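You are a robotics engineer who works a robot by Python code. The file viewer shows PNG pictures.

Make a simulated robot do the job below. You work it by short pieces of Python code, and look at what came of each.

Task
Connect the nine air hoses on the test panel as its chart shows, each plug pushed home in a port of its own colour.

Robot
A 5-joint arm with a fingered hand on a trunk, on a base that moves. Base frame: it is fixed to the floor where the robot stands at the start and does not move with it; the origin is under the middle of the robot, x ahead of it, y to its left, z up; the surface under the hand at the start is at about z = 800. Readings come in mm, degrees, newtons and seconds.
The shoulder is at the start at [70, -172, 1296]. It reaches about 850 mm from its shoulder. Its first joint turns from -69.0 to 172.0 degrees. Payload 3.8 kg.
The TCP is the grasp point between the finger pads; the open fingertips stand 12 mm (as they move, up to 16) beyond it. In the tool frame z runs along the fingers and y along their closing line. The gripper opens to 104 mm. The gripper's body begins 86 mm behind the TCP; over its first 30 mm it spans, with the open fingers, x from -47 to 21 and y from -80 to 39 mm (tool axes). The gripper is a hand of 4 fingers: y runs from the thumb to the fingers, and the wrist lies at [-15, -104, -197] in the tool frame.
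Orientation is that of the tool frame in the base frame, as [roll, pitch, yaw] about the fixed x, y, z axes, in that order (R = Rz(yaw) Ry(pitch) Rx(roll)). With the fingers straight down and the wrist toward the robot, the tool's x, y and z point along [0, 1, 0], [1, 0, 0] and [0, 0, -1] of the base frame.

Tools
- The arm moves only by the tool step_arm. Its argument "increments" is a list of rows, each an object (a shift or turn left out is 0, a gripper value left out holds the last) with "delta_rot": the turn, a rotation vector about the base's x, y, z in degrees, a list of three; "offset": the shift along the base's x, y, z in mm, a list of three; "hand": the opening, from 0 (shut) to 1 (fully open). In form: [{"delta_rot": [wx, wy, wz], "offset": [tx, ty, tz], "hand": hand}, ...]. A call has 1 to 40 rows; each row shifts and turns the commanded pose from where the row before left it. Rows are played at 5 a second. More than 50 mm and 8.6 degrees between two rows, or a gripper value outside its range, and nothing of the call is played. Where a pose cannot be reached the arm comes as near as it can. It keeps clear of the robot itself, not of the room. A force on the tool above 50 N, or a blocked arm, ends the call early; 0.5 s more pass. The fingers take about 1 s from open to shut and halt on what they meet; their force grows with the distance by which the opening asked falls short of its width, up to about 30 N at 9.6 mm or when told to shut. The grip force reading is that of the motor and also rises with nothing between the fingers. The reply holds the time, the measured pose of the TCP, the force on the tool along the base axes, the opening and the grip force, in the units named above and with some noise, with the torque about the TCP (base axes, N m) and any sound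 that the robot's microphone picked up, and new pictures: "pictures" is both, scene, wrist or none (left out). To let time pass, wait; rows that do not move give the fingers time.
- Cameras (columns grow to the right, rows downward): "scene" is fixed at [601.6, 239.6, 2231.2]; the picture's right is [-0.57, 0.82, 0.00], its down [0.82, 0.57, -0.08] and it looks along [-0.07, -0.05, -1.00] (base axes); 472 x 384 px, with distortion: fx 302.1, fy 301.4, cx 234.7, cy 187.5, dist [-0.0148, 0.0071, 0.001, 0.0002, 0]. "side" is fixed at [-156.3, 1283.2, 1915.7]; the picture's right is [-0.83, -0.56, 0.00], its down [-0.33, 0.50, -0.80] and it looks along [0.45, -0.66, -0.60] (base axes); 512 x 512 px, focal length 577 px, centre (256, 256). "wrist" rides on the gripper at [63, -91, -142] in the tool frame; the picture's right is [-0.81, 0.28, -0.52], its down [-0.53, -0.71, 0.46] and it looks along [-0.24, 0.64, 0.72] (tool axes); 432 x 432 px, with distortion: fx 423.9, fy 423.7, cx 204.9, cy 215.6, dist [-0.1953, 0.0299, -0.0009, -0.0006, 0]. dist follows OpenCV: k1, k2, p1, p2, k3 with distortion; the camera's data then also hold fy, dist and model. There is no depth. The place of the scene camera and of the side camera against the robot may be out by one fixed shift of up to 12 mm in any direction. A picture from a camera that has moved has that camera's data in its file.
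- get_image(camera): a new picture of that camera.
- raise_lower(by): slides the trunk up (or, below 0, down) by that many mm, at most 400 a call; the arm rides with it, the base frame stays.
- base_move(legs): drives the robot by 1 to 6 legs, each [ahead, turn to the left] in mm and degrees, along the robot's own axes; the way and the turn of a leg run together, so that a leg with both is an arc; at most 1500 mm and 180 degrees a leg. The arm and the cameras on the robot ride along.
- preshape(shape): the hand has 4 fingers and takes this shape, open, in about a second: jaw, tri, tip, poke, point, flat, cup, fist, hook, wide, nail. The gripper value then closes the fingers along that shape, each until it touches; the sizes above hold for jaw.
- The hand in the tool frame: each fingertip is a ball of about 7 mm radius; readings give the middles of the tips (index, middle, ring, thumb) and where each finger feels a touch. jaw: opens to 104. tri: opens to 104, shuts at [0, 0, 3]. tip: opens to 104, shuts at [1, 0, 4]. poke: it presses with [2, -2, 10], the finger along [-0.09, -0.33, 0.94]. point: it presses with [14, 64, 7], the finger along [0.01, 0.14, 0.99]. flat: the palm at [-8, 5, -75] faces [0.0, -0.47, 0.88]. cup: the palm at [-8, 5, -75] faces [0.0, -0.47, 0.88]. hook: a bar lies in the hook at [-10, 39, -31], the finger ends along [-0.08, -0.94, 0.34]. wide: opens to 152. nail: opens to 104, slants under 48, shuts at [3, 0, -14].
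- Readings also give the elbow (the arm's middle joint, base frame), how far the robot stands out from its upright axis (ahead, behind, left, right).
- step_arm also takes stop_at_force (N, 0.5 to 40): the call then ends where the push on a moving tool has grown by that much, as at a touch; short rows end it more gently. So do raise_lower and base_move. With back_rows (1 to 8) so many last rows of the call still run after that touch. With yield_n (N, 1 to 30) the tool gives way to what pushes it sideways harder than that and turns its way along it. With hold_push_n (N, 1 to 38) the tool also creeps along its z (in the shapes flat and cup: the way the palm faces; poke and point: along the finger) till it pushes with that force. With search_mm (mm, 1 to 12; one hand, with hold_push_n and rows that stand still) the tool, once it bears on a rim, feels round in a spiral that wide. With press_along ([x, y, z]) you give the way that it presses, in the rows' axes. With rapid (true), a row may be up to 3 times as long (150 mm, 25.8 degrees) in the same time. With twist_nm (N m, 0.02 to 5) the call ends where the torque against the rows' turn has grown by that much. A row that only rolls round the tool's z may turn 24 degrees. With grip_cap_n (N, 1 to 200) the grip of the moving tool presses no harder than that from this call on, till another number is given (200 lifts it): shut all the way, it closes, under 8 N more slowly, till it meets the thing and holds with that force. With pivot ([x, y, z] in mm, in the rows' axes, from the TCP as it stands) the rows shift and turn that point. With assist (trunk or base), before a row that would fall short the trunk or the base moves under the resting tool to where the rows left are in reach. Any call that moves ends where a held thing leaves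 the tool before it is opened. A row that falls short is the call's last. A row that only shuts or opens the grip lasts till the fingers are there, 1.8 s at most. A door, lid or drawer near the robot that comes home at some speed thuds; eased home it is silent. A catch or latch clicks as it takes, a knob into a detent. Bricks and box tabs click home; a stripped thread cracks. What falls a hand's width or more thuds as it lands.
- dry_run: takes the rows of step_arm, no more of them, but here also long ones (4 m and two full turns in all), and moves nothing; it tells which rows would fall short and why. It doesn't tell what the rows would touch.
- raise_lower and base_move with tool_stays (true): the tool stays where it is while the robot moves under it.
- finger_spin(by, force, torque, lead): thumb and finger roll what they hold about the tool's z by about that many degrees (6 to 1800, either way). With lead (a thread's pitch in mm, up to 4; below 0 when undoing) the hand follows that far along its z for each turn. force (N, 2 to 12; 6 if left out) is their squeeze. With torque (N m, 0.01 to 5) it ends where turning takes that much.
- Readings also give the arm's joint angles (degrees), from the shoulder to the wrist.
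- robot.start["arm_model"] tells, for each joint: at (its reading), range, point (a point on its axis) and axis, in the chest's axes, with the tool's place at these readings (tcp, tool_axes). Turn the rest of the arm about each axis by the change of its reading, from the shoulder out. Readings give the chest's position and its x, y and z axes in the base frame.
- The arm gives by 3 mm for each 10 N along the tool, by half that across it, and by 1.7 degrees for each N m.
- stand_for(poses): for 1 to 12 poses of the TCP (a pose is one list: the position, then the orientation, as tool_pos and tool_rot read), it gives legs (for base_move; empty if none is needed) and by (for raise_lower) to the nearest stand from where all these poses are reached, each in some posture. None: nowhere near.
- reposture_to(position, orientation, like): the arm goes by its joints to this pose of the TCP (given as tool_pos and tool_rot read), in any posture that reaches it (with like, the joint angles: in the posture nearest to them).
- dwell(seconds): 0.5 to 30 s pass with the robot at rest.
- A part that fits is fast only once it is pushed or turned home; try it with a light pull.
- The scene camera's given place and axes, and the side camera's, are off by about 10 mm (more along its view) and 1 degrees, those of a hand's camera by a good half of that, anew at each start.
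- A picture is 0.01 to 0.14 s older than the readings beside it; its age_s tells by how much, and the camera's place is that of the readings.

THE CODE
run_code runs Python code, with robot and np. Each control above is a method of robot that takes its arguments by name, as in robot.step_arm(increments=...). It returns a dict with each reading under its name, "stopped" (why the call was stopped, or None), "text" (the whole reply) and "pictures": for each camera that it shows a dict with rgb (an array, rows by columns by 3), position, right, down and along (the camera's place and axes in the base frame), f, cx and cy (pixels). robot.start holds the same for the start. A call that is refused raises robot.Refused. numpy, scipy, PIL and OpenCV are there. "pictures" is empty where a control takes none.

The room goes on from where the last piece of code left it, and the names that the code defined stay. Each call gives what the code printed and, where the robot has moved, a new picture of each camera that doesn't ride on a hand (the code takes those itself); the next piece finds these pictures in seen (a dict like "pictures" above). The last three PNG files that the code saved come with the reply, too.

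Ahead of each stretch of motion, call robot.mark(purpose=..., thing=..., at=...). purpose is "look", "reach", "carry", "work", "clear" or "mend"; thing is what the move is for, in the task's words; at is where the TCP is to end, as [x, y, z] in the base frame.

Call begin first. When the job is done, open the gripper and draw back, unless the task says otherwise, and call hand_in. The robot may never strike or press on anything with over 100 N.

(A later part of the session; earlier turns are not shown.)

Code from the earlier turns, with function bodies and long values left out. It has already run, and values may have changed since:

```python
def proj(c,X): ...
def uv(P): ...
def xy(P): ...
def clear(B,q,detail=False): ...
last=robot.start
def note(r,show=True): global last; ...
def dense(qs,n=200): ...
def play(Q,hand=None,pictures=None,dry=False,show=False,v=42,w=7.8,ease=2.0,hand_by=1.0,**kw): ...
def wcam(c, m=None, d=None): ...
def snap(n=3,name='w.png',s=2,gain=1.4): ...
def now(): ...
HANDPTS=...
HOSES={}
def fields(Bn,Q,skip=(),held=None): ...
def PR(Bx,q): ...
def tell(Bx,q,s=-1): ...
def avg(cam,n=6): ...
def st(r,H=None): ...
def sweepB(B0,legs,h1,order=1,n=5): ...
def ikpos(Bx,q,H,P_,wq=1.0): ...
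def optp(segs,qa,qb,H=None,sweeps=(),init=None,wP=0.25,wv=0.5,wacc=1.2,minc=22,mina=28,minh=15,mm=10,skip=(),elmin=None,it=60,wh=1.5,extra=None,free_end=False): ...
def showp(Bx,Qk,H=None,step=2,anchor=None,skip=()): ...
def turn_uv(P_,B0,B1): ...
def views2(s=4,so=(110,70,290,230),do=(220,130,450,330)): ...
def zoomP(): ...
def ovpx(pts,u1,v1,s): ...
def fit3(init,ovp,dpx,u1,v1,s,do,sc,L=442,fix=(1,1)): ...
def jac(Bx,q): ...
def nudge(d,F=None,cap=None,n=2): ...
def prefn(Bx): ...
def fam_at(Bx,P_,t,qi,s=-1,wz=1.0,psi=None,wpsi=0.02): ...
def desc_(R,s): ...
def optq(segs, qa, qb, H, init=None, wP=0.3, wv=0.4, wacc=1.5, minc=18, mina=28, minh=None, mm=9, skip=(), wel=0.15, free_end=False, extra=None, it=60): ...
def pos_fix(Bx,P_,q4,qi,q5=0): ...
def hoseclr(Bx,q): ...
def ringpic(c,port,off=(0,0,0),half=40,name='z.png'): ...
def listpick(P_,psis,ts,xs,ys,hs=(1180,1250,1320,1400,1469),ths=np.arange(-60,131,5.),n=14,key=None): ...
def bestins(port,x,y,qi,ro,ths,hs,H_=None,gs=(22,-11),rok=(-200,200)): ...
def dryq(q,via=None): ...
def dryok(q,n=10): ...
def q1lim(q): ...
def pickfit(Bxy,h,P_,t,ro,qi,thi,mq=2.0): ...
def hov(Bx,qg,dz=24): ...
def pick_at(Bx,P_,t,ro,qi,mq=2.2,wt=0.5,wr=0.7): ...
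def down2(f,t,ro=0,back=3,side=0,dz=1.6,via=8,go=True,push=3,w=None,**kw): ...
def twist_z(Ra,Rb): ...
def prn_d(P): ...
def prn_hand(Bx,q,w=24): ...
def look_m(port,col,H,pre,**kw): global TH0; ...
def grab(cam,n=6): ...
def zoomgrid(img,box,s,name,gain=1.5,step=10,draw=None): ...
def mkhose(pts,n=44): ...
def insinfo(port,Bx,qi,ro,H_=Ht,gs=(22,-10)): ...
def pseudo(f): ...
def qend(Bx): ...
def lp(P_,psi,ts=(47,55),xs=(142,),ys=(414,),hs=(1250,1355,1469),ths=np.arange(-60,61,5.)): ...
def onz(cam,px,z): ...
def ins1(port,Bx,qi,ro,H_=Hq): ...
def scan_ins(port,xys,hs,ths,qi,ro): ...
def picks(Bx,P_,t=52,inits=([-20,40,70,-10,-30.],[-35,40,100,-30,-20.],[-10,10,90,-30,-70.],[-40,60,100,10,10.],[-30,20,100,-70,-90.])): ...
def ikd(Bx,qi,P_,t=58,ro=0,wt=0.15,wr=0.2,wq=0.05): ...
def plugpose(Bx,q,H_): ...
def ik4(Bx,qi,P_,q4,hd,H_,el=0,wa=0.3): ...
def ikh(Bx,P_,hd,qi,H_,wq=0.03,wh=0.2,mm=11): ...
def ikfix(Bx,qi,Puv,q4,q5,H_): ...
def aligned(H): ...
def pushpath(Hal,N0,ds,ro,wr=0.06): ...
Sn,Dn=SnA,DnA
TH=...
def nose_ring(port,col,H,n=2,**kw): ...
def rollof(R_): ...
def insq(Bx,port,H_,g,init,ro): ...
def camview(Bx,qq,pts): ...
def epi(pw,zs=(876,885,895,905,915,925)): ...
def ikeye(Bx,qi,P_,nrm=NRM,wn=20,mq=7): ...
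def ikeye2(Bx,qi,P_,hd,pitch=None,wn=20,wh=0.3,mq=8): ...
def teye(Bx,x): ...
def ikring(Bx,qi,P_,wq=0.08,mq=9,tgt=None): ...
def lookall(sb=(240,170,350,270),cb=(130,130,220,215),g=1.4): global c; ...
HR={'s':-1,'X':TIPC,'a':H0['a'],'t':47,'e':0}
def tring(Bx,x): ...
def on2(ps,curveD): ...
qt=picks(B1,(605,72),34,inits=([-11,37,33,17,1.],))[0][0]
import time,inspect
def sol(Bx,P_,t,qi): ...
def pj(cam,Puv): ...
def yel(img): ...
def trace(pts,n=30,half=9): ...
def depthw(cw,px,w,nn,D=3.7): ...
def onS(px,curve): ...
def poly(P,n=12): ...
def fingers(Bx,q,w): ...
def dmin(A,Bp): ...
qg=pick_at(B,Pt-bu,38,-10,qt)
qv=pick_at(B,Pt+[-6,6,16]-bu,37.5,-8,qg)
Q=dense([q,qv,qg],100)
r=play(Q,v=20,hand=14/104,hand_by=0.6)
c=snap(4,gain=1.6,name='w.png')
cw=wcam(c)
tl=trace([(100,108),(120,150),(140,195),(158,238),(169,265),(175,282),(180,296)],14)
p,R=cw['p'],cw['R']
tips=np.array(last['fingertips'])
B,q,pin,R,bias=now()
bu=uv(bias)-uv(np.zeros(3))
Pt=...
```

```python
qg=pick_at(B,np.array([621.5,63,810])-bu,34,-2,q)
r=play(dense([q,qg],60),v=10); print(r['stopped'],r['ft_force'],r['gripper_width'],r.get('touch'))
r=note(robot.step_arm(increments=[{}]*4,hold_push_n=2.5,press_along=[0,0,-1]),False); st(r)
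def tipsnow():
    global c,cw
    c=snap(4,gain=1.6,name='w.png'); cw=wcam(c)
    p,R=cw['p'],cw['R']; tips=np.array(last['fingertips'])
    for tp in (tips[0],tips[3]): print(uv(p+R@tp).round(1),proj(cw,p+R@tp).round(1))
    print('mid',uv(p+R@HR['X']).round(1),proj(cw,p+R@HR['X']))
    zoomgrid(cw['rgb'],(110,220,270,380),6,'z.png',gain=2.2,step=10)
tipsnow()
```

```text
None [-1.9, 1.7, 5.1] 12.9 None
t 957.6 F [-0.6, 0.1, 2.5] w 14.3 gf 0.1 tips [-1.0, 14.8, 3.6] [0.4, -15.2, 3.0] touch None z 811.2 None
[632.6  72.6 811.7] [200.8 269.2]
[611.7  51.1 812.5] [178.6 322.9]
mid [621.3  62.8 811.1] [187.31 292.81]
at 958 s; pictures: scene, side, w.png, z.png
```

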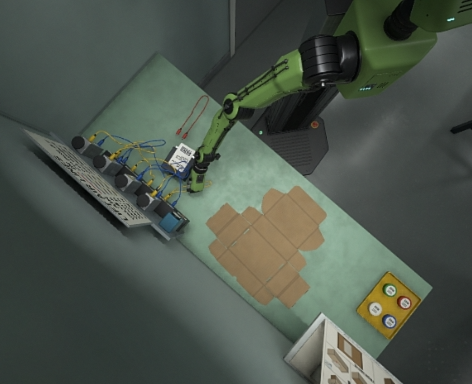

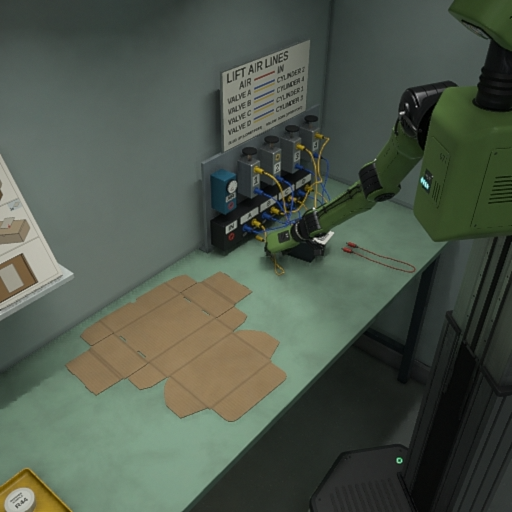

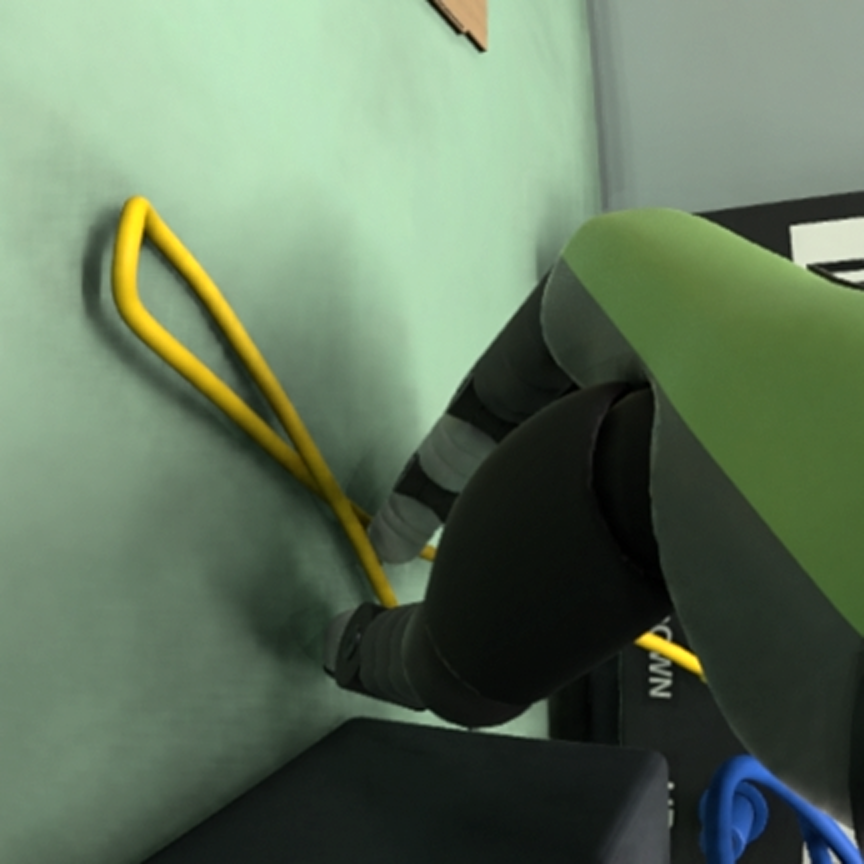

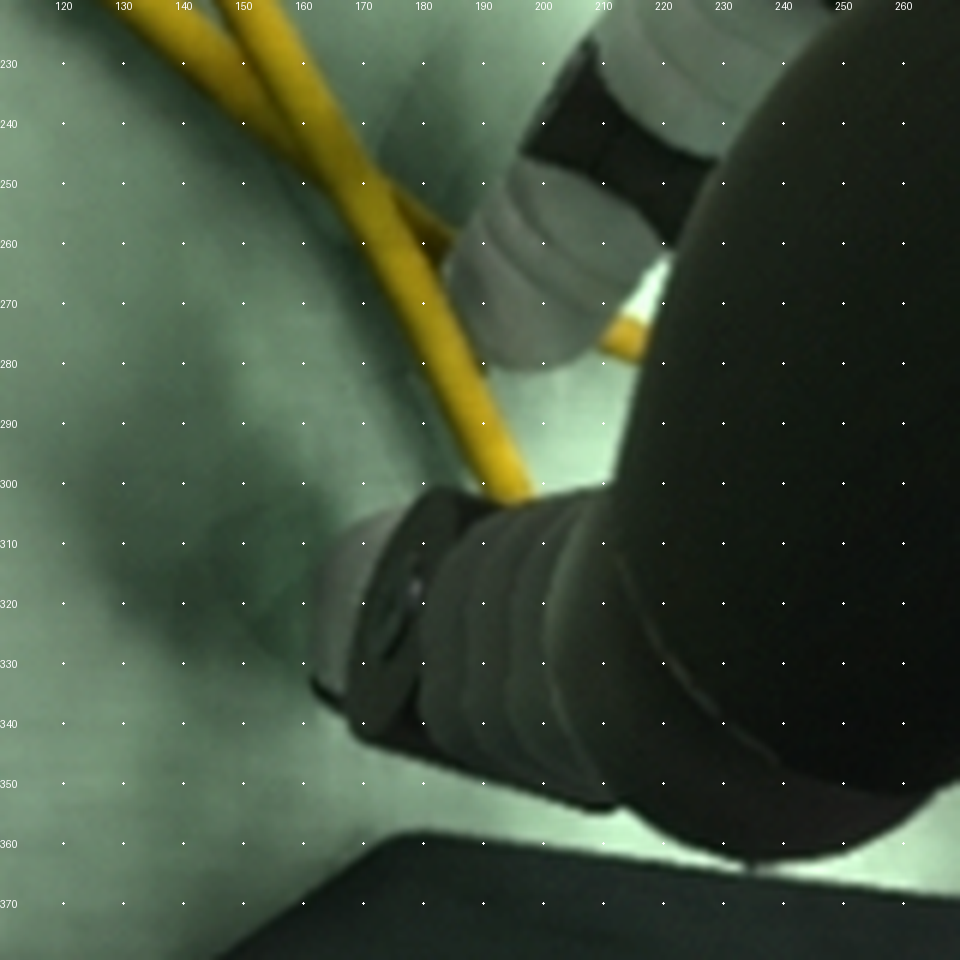

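```python
img=cw['rgb'].astype(float)
p,R=cw['p'],cw['R']; tips=np.array(last['fingertips']); I0=uv(p+R@tips[0]); T0=uv(p+R@tips[3])
for z in (803,805,807,809,811):
    a_,b_=onz(cw,(179,268.5),z),onz(cw,(194,299),z); L=np.linspace(a_-(b_-a_)*.5,b_+(b_-a_)*.5,50)
    print(z,a_.round(1),b_.round(1),'to index %.1f to thumb %.1f'%(np.linalg.norm(L-I0,axis=1).min(),np.linalg.norm(L-T0,axis=1).min()))
for px in [(168,268),(174,281),(180,294)]: print('shadow',onz(cw,px,800).round(1))
Y=(img[...,0]-img[...,2])
for y in (225,235,270,285,290,295):
    row=Y[y,140:205]; thr=row.max()*0.5; xs=np.where(row>thr)[0]+140; print(y,xs.min(),xs.max())
tl=trace([(75,108),(100,140),(125,178),(148,216),(160,236)],8)+trace([(185,282),(189,290),(192,296)],3,half=8)
for px,w,nn in tl: print(px.round(1),round(w,2),depthw(cw,px,w,nn).round(0))
```

```text
803 [627.4  73.1 803. ] [640.3  57.3 803. ] to index 9.5 to thumb 27.8
805 [624.4  73.3 805. ] [637.   57.8 805. ] to index 9.0 to thumb 25.1
807 [621.3  73.5 807. ] [633.7  58.3 807. ] to index 9.4 to thumb 22.4
809 [618.3  73.8 809. ] [630.5  58.8 809. ] to index 10.8 to thumb 19.7
811 [615.2  74.  811. ] [627.2  59.3 811. ] to index 12.7 to thumb 17.3
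shadow [622.8  73.6 800. ]
shadow [627.5  67.2 800. ]
shadow [632.4  60.5 800. ]
225 140 158
235 146 164
270 176 183
285 184 190
290 186 193
295 189 195
[ 74.1 108.8] 8.3 [589. 145. 773.]
[ 87.1 126.5] 10.3 [568. 127. 803.]
[100.6 143.7] 10.2 [573. 121. 806.]
[113.1 161.7] 9.9 [580. 116. 806.]
[125.1 180. ] 9.3 [591. 110. 802.]
[137.2 198.4] 8.6 [604. 104. 797.]
[148.7 217.2] 8.4 [611.  97. 798.]
[159.3 236.4] 8.8 [607.  88. 807.]
[185.3 281.9] 9.8 [597.  70. 825.]
[188.1 289.2] 8.4 [621.  64. 812.]
[191.6 296.2] 7.7 [636.  59. 804.]
at 958 s; pictures: none, as the robot has not moved
```

```python
B,q,pin,R,bias=now(); bu=uv(bias)-uv(np.zeros(3))
qg=pick_at(B,np.array([619.5,59.5,830])-bu,35,-3,q); print(tell(B,qg),prn_hand(B,qg,14))
qv=pick_at(B,np.array([621.3,62.5,820])-bu,34.5,-2.5,q)
r=play(dense([q,qv,qg],60),v=14); print(r['stopped'],r['ft_force'],r['gripper_width'],r.get('touch'))
tipsnow()
```

```text
[620.  59. 829.] q [-14.  40.  44.   4.   6.] hd/t/roll [-43.  35.  -3.] {'table_hand': 40, 'printer_hand': 6} [4, 87, 3] [(9, 19), (60, 9), (49, 9)]
None [0.9, -0.1, -0.2] 12.3 None
[629.1  71.8 828.8] [197.1 267.7]
[610.4  48.1 831.7] [178.6 322.9]
mid [619.2  60.5 830.1] [187.31 292.81]
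at 959 s; pictures: scene, side, w.png, z.png
```

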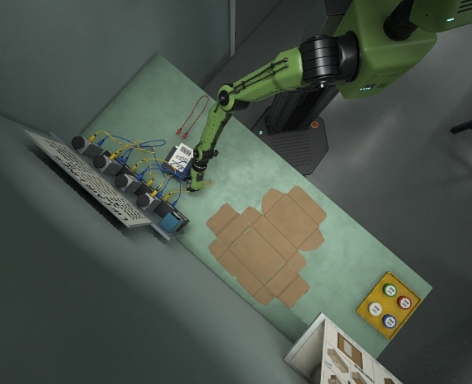

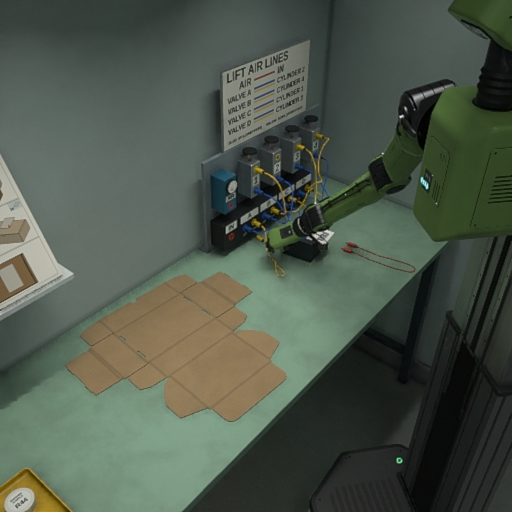

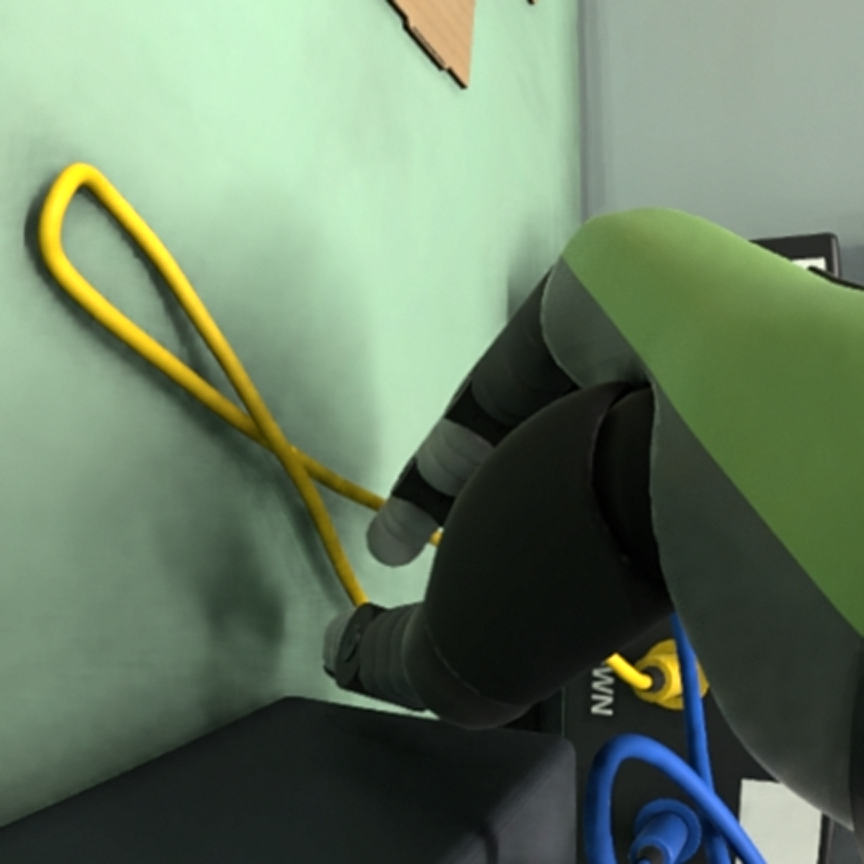

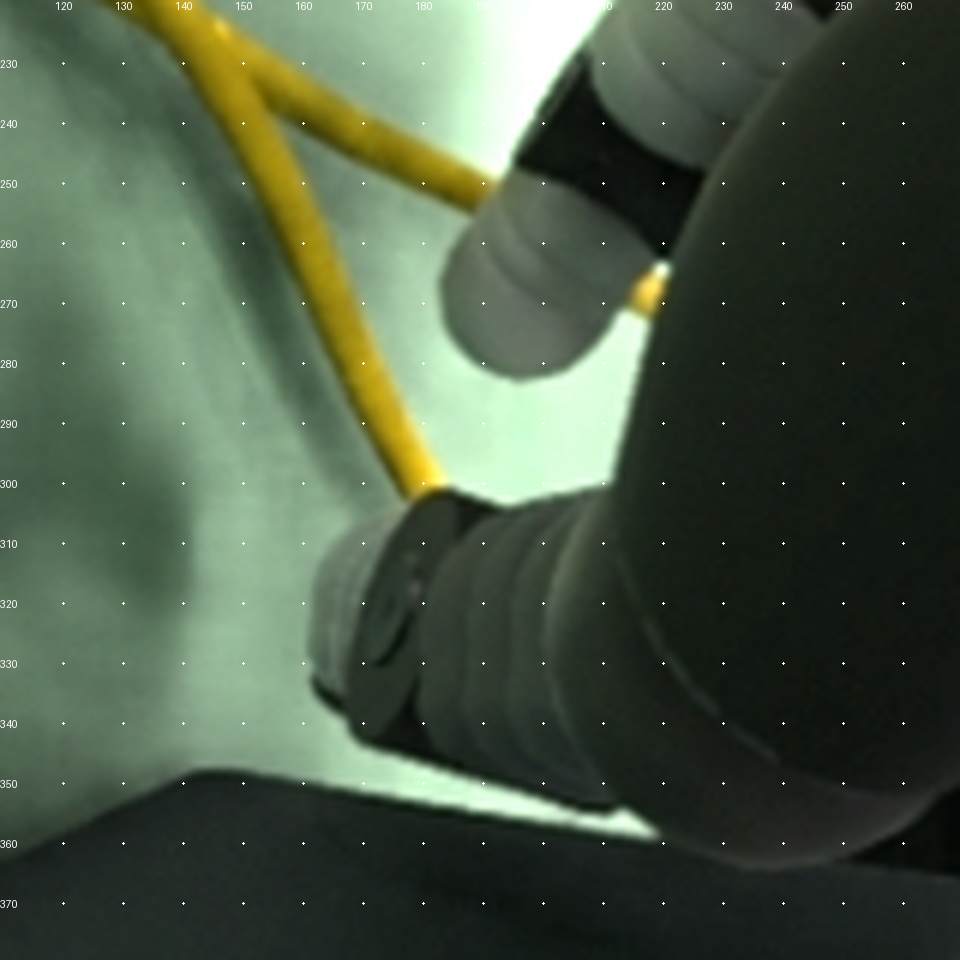

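```python
p,R=cw['p'],cw['R']; tips=np.array(last['fingertips']); I0=uv(p+R@tips[0]); T0=uv(p+R@tips[3])
for px in [(150,231),(170,242),(190,251.5),(217,268.5)]: print('leg',px,[onz(cw,px,z).round(0) for z in (806,812,818,824)])
for px in [(148,236),(163,267),(171,284),(179,299)]: print('tail',px,[onz(cw,px,z).round(0) for z in (806,810,814)])
for px in [(141,246),(152,266),(159,281),(167,297)]: print('shadow',onz(cw,px,800).round(1))
for px in [(163,255),(172,265)]: print('leg shadow?',onz(cw,px,800).round(1))
print('corner',onz(cw,(143,348),800).round(1))
Sn['rgb']=avg('scene',8)['rgb']; Dn['rgb']=avg('side',8)['rgb']
zoomgrid(Sn['rgb'],(168,172,216,200),18,'sc.png',gain=1.4,step=4)
zoomgrid(Dn['rgb'],(250,220,300,285),14,'sd.png',gain=1.6,step=5)
```

```text
leg (150, 231) [array([622.,  88., 806.]), array([614.,  88., 812.]), array([606.,  87., 818.]), array([598.,  86., 824.])]
leg (170, 242) [array([639.,  84., 806.]), array([631.,  84., 812.]), array([622.,  83., 818.]), array([613.,  83., 824.])]
leg (190, 251.5) [array([660.,  80., 806.]), array([650.,  80., 812.]), array([640.,  80., 818.]), array([630.,  79., 824.])]
leg (217, 268.5) [array([693.,  71., 806.]), array([681.,  71., 812.]), array([670.,  71., 818.]), array([658.,  72., 824.])]
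tail (148, 236) [array([620.,  86., 806.]), array([615.,  85., 810.]), array([610.,  85., 814.])]
tail (163, 267) [array([634.,  71., 806.]), array([628.,  71., 810.]), array([623.,  71., 814.])]
tail (171, 284) [array([642.,  63., 806.]), array([636.,  63., 810.]), array([630.,  63., 814.])]
tail (179, 299) [array([650.,  54., 806.]), array([644.,  55., 810.]), array([638.,  56., 814.])]
shadow [623.   81.2 800. ]
shadow [632.9  71.6 800. ]
shadow [639.6  63.9 800. ]
shadow [647.6  55.2 800. ]
leg shadow? [642.2  77.6 800. ]
leg shadow? [651.2  72.5 800. ]
corner [628.1  30.5 800. ]
at 959 s; pictures: sc.png, sd.png
```

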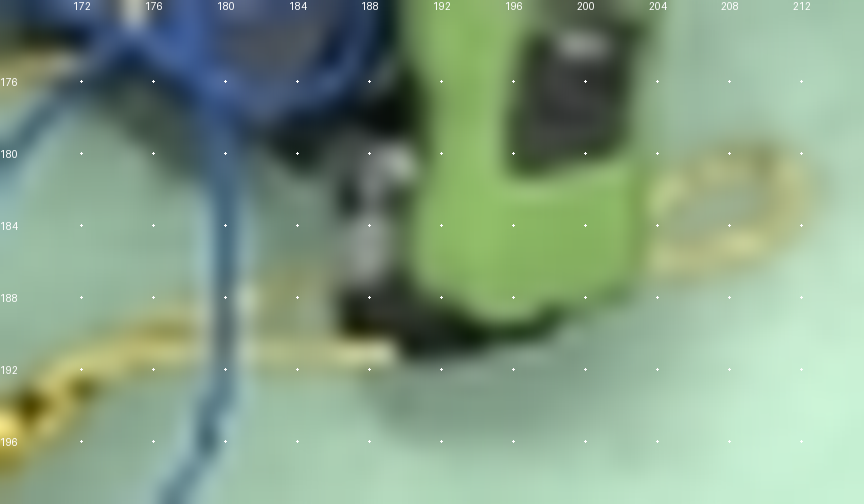

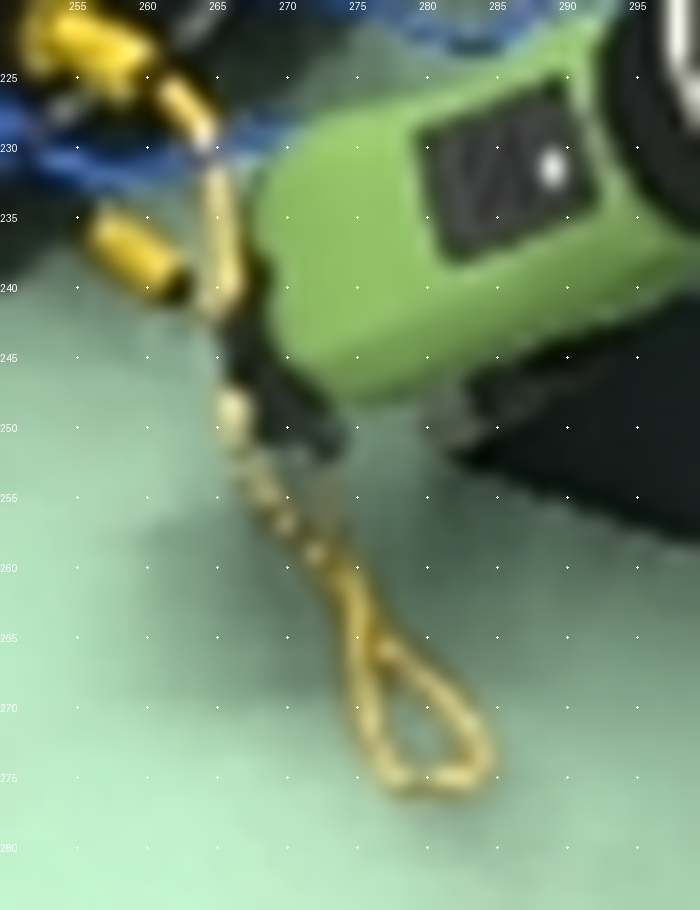

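```python
B,q,pin,R,bias=now(); bu=uv(bias)-uv(np.zeros(3))
for t,ro in ((34,-2),(34,-4),(32,-2),(36,-4)):
    qq=pick_at(B,np.array([636.5,59.5,808.5])-bu,t,ro,q); print(tell(B,qq),prn_hand(B,qq,13),hoseclr(B,qq))
print(HOSES.keys())
zoomgrid(cw['rgb'],(200,300,400,432),4,'z.png',gain=2.5,step=10)
```

```text
[637.  59. 808.] q [-0. 36. 24.  9.  4.] hd/t/roll [-51.4  34.   -2. ] {'table_hand': 20, 'printer_hand': 10} [-1, 66, 6] [(10, 19), (66, 8), (55, 8)] {'b3': (9, 3, [581.0, 33.0, 921.0]), 'y4': (7, 10, [599.0, 34.0, 848.0])}
[637.  59. 808.] q [-1. 36. 27.  4.  5.] hd/t/roll [-53.2  34.   -4. ] {'table_hand': 19, 'printer_hand': 12} [-1, 71, 8] [(10, 19), (72, 8), (61, 8)] {'y4': (8, 10, [599.0, 34.0, 848.0])}
[637.  59. 808.] q [-1. 36. 26.  5.  8.] hd/t/roll [-55.5  32.   -2. ] {'table_hand': 21, 'printer_hand': 12} [-1, 70, 8] [(10, 19), (70, 8), (60, 8)] {'b3': (10, 3, [584.0, 33.0, 923.0]), 'y4': (8, 10, [599.0, 34.0, 848.0])}
[637.  59. 808.] q [-1. 36. 25.  8.  0.] hd/t/roll [-49.  36.  -4.] {'table_hand': 18, 'printer_hand': 11} [-1, 67, 6] [(10, 19), (67, 8), (56, 8)] {'b3': (11, 8, [570.0, 33.0, 914.0]), 'y4': (7, 10, [599.0, 34.0, 848.0])}
dict_keys(['3b', 'b2', 'y1', 'b3', 'y2', 'y3', 'y4'])
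at 959 s; pictures: z.png
```

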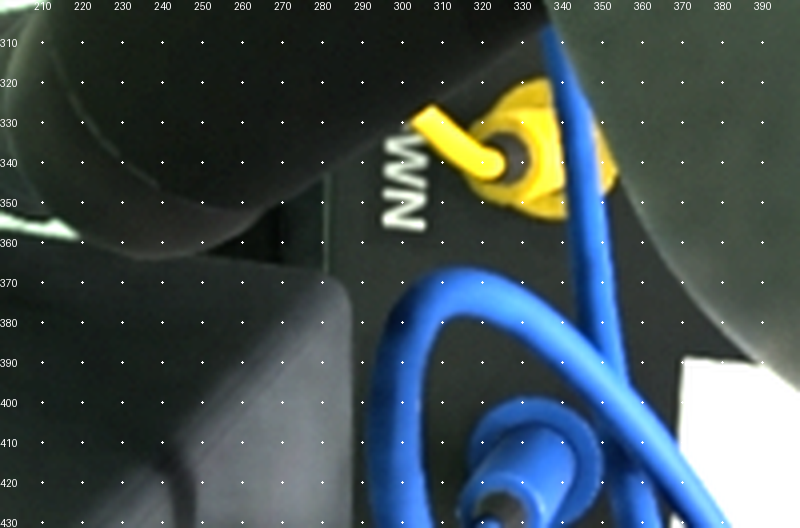

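```python
qg=pick_at(B,np.array([636.5,59.0,809.5])-bu,35,-3,q)
qv=pick_at(B,np.array([633.5,57.5,825])-bu,35,-3,qg)
Q=dense([q,qv,qg],80); print(min(min(x[0] for x in prn_hand(B,qq,13)) for qq in Q[::5]))
r=play(Q,v=13); print(r['stopped'],r['ft_force'],r['gripper_width'],r.get('touch'))
r=note(robot.step_arm(increments=[{}]*3,hold_push_n=2.5,press_along=[0,0,-1]),False); st(r)
tipsnow()
```

```text
6
None [0.2, 0.3, 2.0] 14.0 [[3.1, 16.4, 12.2], None, None, None]
t 960.6 F [0.2, -0.5, 2.6] w 13.1 gf 0.0 tips [-0.1, 14.2, 3.5] [0.4, -15.2, 3.0] touch [[2.7, 14.9, 11.1], None, None, None] z 809.6 None
[646.9  67.7 809.3] [199.  269.2]
[625.8  47.2 810.9] [178.6 322.9]
mid [636.   58.4 809.3] [187.31 292.81]
at 961 s; pictures: scene, side, w.png, z.png
```

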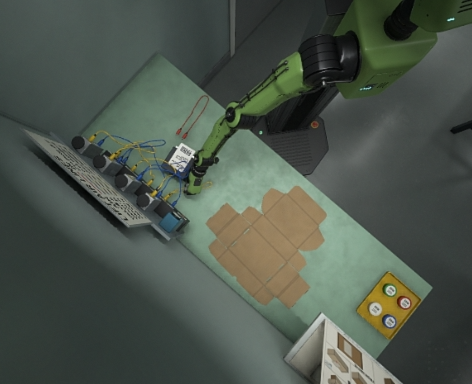

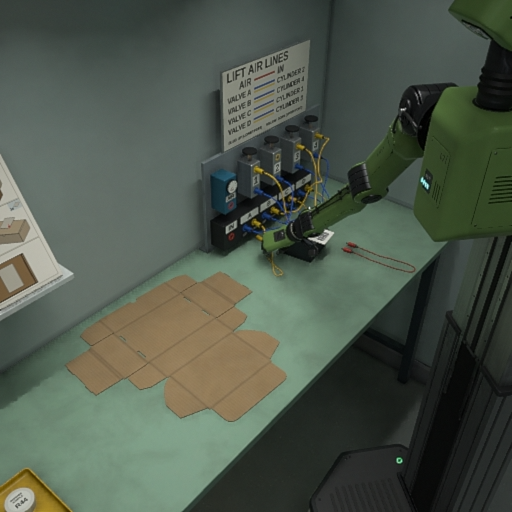

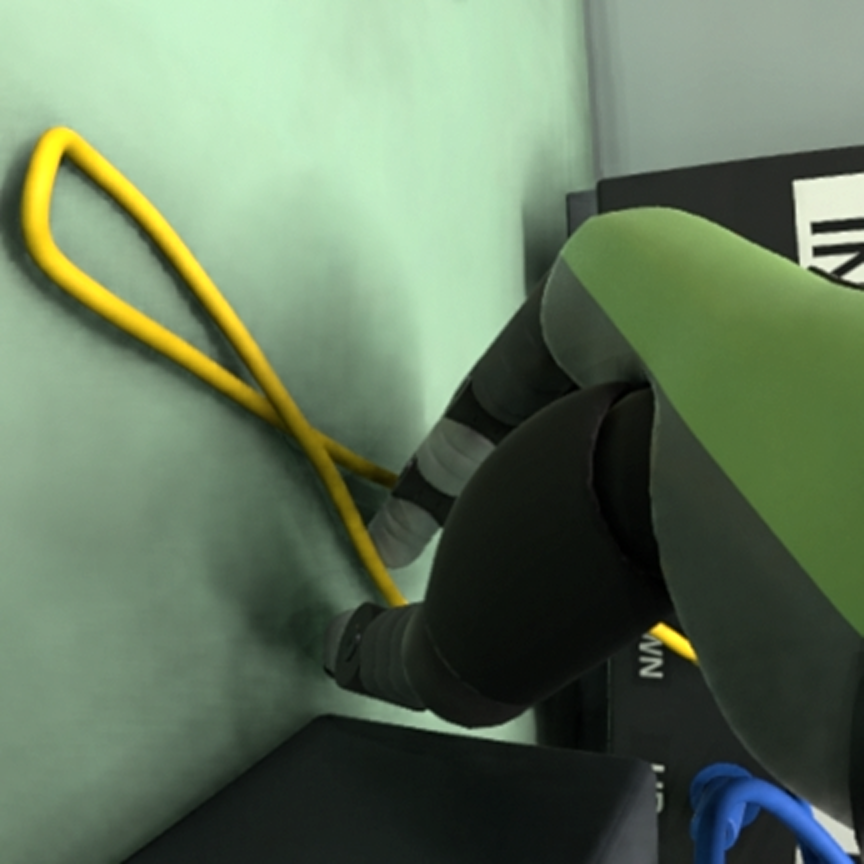

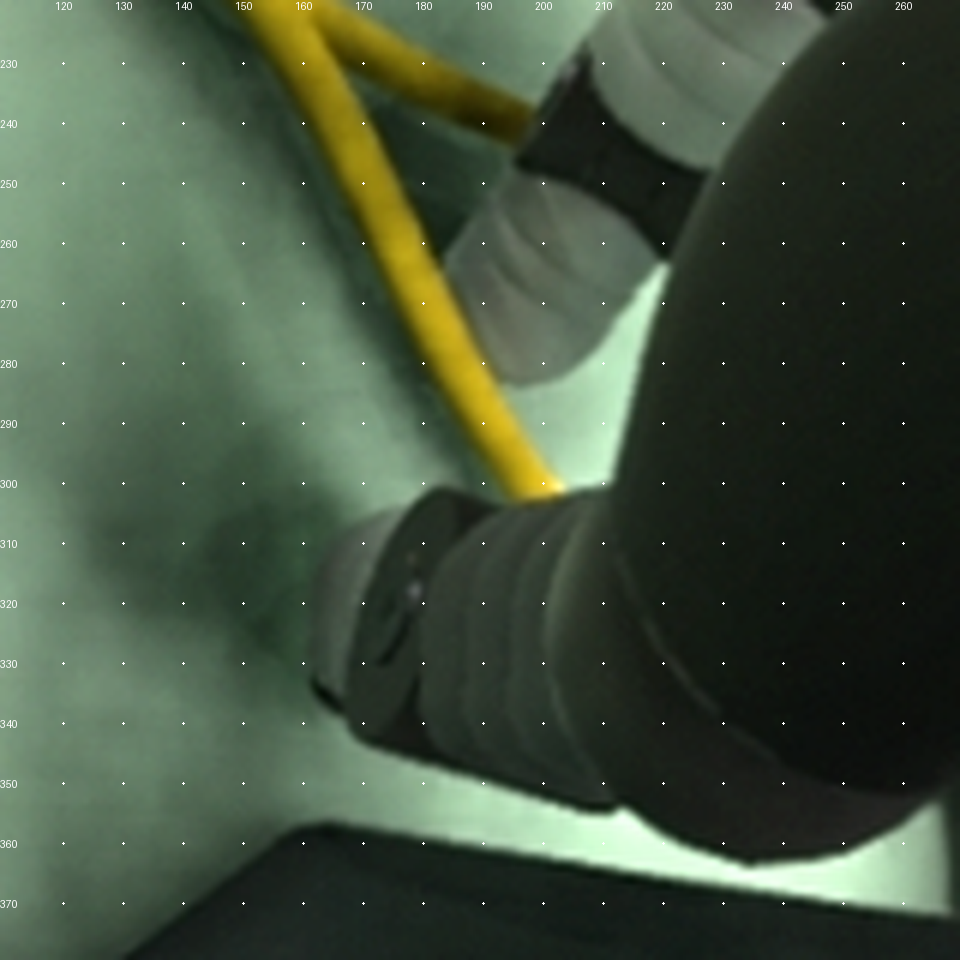

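```python
r=note(robot.step_arm(increments=[{'hand':0.0},{},{}],hold_push_n=3,press_along=[0,0,-1],grip_cap_n=10),False); st(r)
tipsnow()
```

```text
t 962.1 F [-0.3, -0.6, 2.2] w 0.0 gf 5.7 tips [2.1, 3.5, 4.1] [-0.8, -3.9, 3.2] touch None z 809.6 None
[638.5  60.7 808.2] [187.5 286. ]
[634.7  54.2 810.9] [188.8 302.3]
mid [636.2  58.  809.4] [187.31 292.81]
at 963 s; pictures: scene, side, w.png, z.png
```

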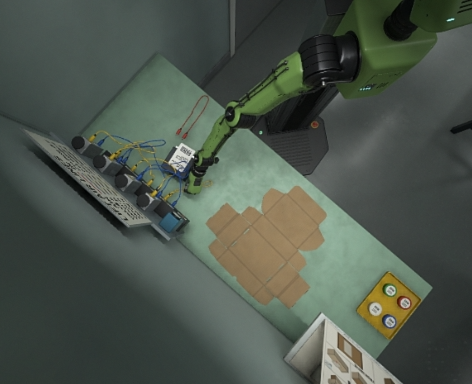

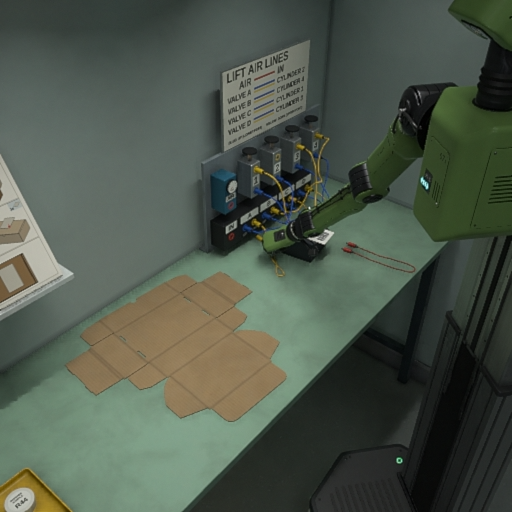

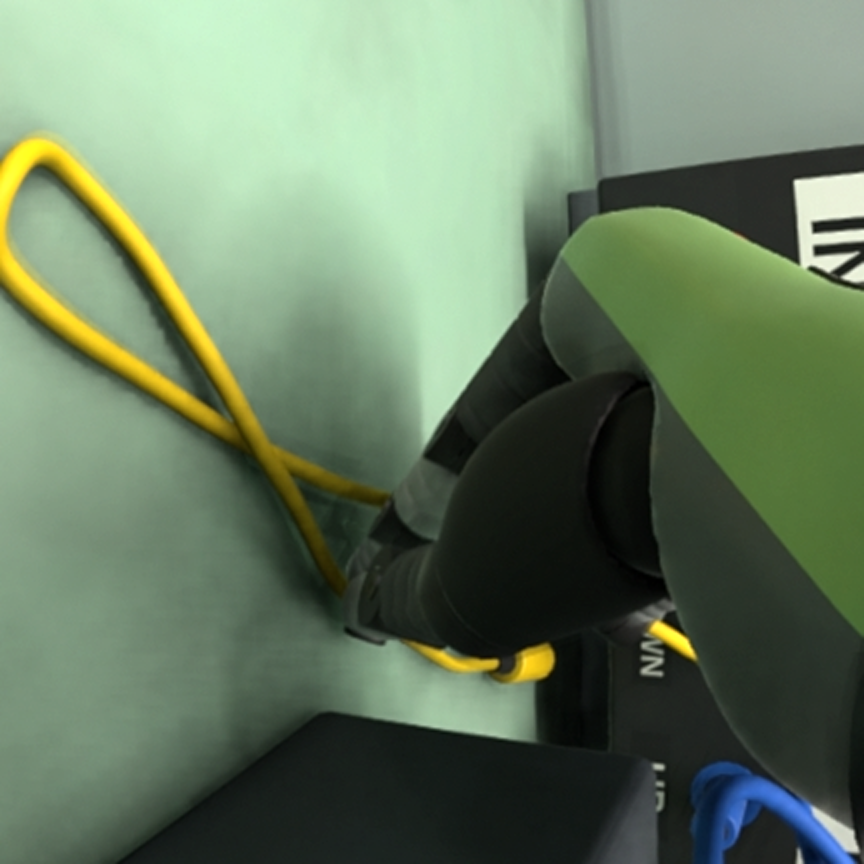

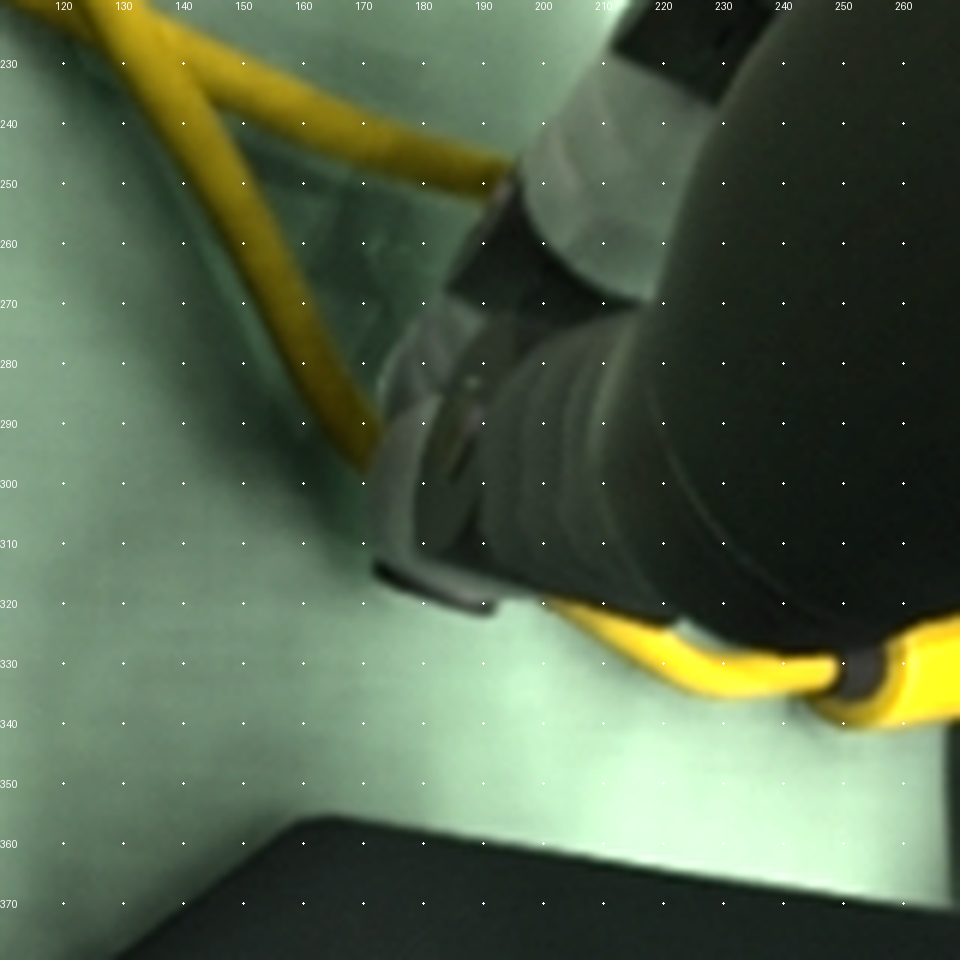

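```python
p,R=cw['p'],cw['R']; tips=np.array(last['fingertips']); I0=uv(p+R@tips[0]); T0=uv(p+R@tips[3]); print(I0.round(1),T0.round(1))
for px in [(148,254),(160,276),(170,292),(204,322),(220,330),(230,333),(248,331),(263,330)]: print(px,[onz(cw,px,z).round(1) for z in (802,803.5,805)])
for px in [(145,232),(170,244),(193,250)]: print('leg',px,[onz(cw,px,z).round(0) for z in (803,807,811)])
print('plug',onz(cw,(263,330),807).round(1))
zoomgrid(cw['rgb'],(130,250,290,360),6,'z.png',gain=3.0,step=10,draw=[([proj(cw,xy([I0[0],I0[1],803])),proj(cw,xy([T0[0],T0[1],803]))],'red')])
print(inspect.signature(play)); pseudo(play)
```

```text
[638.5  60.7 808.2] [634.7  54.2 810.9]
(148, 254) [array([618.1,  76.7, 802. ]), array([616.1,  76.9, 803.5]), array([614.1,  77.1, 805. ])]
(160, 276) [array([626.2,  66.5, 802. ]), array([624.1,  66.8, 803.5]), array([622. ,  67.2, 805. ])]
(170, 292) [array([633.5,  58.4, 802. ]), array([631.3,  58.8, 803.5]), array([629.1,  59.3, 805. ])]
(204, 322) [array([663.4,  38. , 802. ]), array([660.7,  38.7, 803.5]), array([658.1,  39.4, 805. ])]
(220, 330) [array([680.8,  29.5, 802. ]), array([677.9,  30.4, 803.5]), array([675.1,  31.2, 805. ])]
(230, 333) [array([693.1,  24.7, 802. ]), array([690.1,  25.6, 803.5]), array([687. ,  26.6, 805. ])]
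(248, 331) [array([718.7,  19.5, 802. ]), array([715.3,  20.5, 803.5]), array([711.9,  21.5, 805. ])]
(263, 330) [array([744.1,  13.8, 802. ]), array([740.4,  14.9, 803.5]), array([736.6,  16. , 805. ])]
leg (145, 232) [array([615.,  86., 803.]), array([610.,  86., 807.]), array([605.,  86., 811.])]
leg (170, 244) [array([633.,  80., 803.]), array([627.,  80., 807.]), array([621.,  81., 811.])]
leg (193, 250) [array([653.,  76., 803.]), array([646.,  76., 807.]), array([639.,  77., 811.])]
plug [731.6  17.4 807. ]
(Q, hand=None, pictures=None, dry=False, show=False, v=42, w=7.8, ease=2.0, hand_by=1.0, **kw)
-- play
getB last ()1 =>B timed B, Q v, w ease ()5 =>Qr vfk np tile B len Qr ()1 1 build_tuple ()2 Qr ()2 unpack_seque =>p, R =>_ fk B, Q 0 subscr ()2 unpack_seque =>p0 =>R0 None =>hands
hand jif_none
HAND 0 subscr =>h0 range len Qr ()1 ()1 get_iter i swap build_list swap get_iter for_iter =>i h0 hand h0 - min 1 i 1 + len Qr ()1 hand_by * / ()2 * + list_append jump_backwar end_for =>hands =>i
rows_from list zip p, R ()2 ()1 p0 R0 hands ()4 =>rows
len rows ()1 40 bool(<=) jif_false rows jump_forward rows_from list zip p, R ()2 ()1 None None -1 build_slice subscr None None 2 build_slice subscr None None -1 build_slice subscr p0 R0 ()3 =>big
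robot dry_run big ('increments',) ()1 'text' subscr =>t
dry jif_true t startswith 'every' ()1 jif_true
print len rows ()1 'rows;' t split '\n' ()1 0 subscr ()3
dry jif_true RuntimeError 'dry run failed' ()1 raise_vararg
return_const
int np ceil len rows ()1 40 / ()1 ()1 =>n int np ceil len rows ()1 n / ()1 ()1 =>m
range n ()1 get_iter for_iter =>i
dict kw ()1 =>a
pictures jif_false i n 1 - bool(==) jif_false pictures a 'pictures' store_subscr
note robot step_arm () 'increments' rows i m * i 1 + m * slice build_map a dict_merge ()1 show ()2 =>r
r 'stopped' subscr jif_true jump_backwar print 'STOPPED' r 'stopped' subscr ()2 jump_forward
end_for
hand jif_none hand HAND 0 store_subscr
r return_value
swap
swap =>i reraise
at 963 s; pictures: z.png
```

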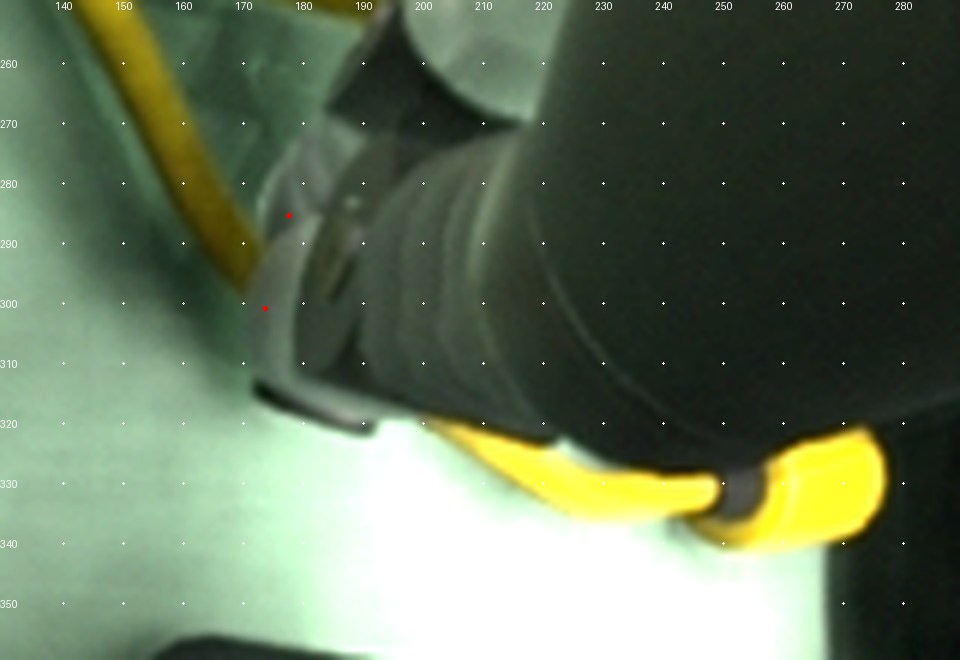

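```python
B,q,pin,R,bias=now(); bu=uv(bias)-uv(np.zeros(3)); P0=uv(pin); print(P0,bu,desc_(R,-1))
def dragpath(P0,P1,q,t1,ro1,n=14):
    d0=desc_(PR(B,q)[1],-1); out=[q]
    for s_ in np.linspace(0,1,n)[1:]:
        out.append(pick_at(B,P0+(np.array(P1)-P0)*s_,d0[1]+(t1-d0[1])*s_,d0[2]+(ro1-d0[2])*s_,out[-1]))
    return out
qs=dragpath(P0,[530,135,P0[2]],q,33,-2)
for qq in qs: print(tell(B,qq),prn_hand(B,qq,-7))
```

```text
[637.1   56.98 809.37] [-0.39  0.51  0.19] [np.float64(-50.15032388924845), np.float64(34.93597587609156), np.float64(-2.8893771322962336)]
[637.  57. 809.] q [-1. 36. 26.  8.  3.] hd/t/roll [-50.2  34.9  -2.9] {'table_hand': 21, 'printer_hand': 8} [0, 67, 4] [(11, 10), (65, 8), (55, 8)]
[629.  63. 809.] q [-5. 37. 31.  7.  3.] hd/t/roll [-47.5  34.8  -2.8] {'table_hand': 21, 'printer_hand': 12} [0, 68, 7] [(16, 10), (65, 8), (54, 8)]
[621.  69. 809.] q [-8. 37. 35.  6.  3.] hd/t/roll [-45.2  34.6  -2.8] {'table_hand': 21, 'printer_hand': 15} [0, 70, 11] [(22, 10), (65, 8), (53, 8)]
[612.  75. 809.] q [-10.  36.  39.   6.   3.] hd/t/roll [-43.   34.5  -2.7] {'table_hand': 21, 'printer_hand': 19} [0, 73, 16] [(27, 10), (67, 8), (54, 9)]
[604.  81. 809.] q [-12.  36.  42.   6.   2.] hd/t/roll [-41.   34.3  -2.6] {'table_hand': 21, 'printer_hand': 23} [0, 76, 20] [(32, 9), (69, 9), (54, 9)]
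[596.  87. 809.] q [-14.  36.  45.   6.   1.] hd/t/roll [-39.1  34.2  -2.5] {'table_hand': 21, 'printer_hand': 27} [0, 79, 19] [(38, 9), (71, 9), (55, 9)]
[588.  93. 809.] q [-16.  36.  47.   6.   1.] hd/t/roll [-37.3  34.   -2.5] {'table_hand': 21, 'printer_hand': 31} [0, 83, 15] [(43, 9), (74, 9), (57, 9)]
[579.  99. 809.] q [-17.  36.  49.   6.   0.] hd/t/roll [-35.7  33.9  -2.4] {'table_hand': 21, 'printer_hand': 35} [0, 87, 6] [(48, 9), (77, 9), (60, 9)]
[571. 105. 809.] q [-19.  35.  52.   5.  -1.] hd/t/roll [-34.1  33.7  -2.3] {'table_hand': 21, 'printer_hand': 40} [0, 91, -3] [(53, 9), (82, 9), (64, 9)]
[563. 111. 809.] q [-20.  35.  54.   5.  -1.] hd/t/roll [-32.6  33.6  -2.3] {'table_hand': 21, 'printer_hand': 45} [0, 96, -6] [(59, 9), (87, 9), (69, 9)]
[555. 117. 809.] q [-21.  35.  56.   5.  -2.] hd/t/roll [-31.3  33.4  -2.2] {'table_hand': 21, 'printer_hand': 50} [1, 100, -1] [(65, 9), (92, 8), (74, 9)]
[546. 123. 809.] q [-22.  34.  58.   5.  -3.] hd/t/roll [-30.   33.3  -2.1] {'table_hand': 21, 'printer_hand': 56} [1, 105, -3] [(71, 9), (96, 8), (80, 9)]
[538. 129. 809.] q [-23.  34.  59.   5.  -4.] hd/t/roll [-28.8  33.1  -2.1] {'table_hand': 21} [1, 111, 3] [(78, 9), (101, 8), (86, 9)]
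[530. 135. 809.] q [-24.  34.  61.   4.  -5.] hd/t/roll [-27.7  33.   -2. ] {'table_hand': 22} [1, 116, 11] [(85, 9), (107, 8), (93, 9)]
at 963 s; pictures: none, as the robot has not moved
```

```python
robot.mark(purpose='mend',thing=TH,at=[round(float(x)) for x in xy([530,135,809])])
r=play(dense(qs[:6],100),v=6,hold_push_n=4,press_along=[0,0,-1]); st(r)
tipsnow()
```

```text
t 965.3 F [0.9, -0.8, 4.3] w 0.0 gf 10.0 tips [1.9, 1.1, 4.6] [-2.9, -2.3, 3.2] touch None z 808.9 None
[597.5  87.6 807.8] [185.7 291. ]
[598.4  83.2 811.8] [193.7 301.5]
mid [596.8  86.8 809.2] [187.31 292.81]
at 967 s; pictures: scene, side, w.png, z.png
```

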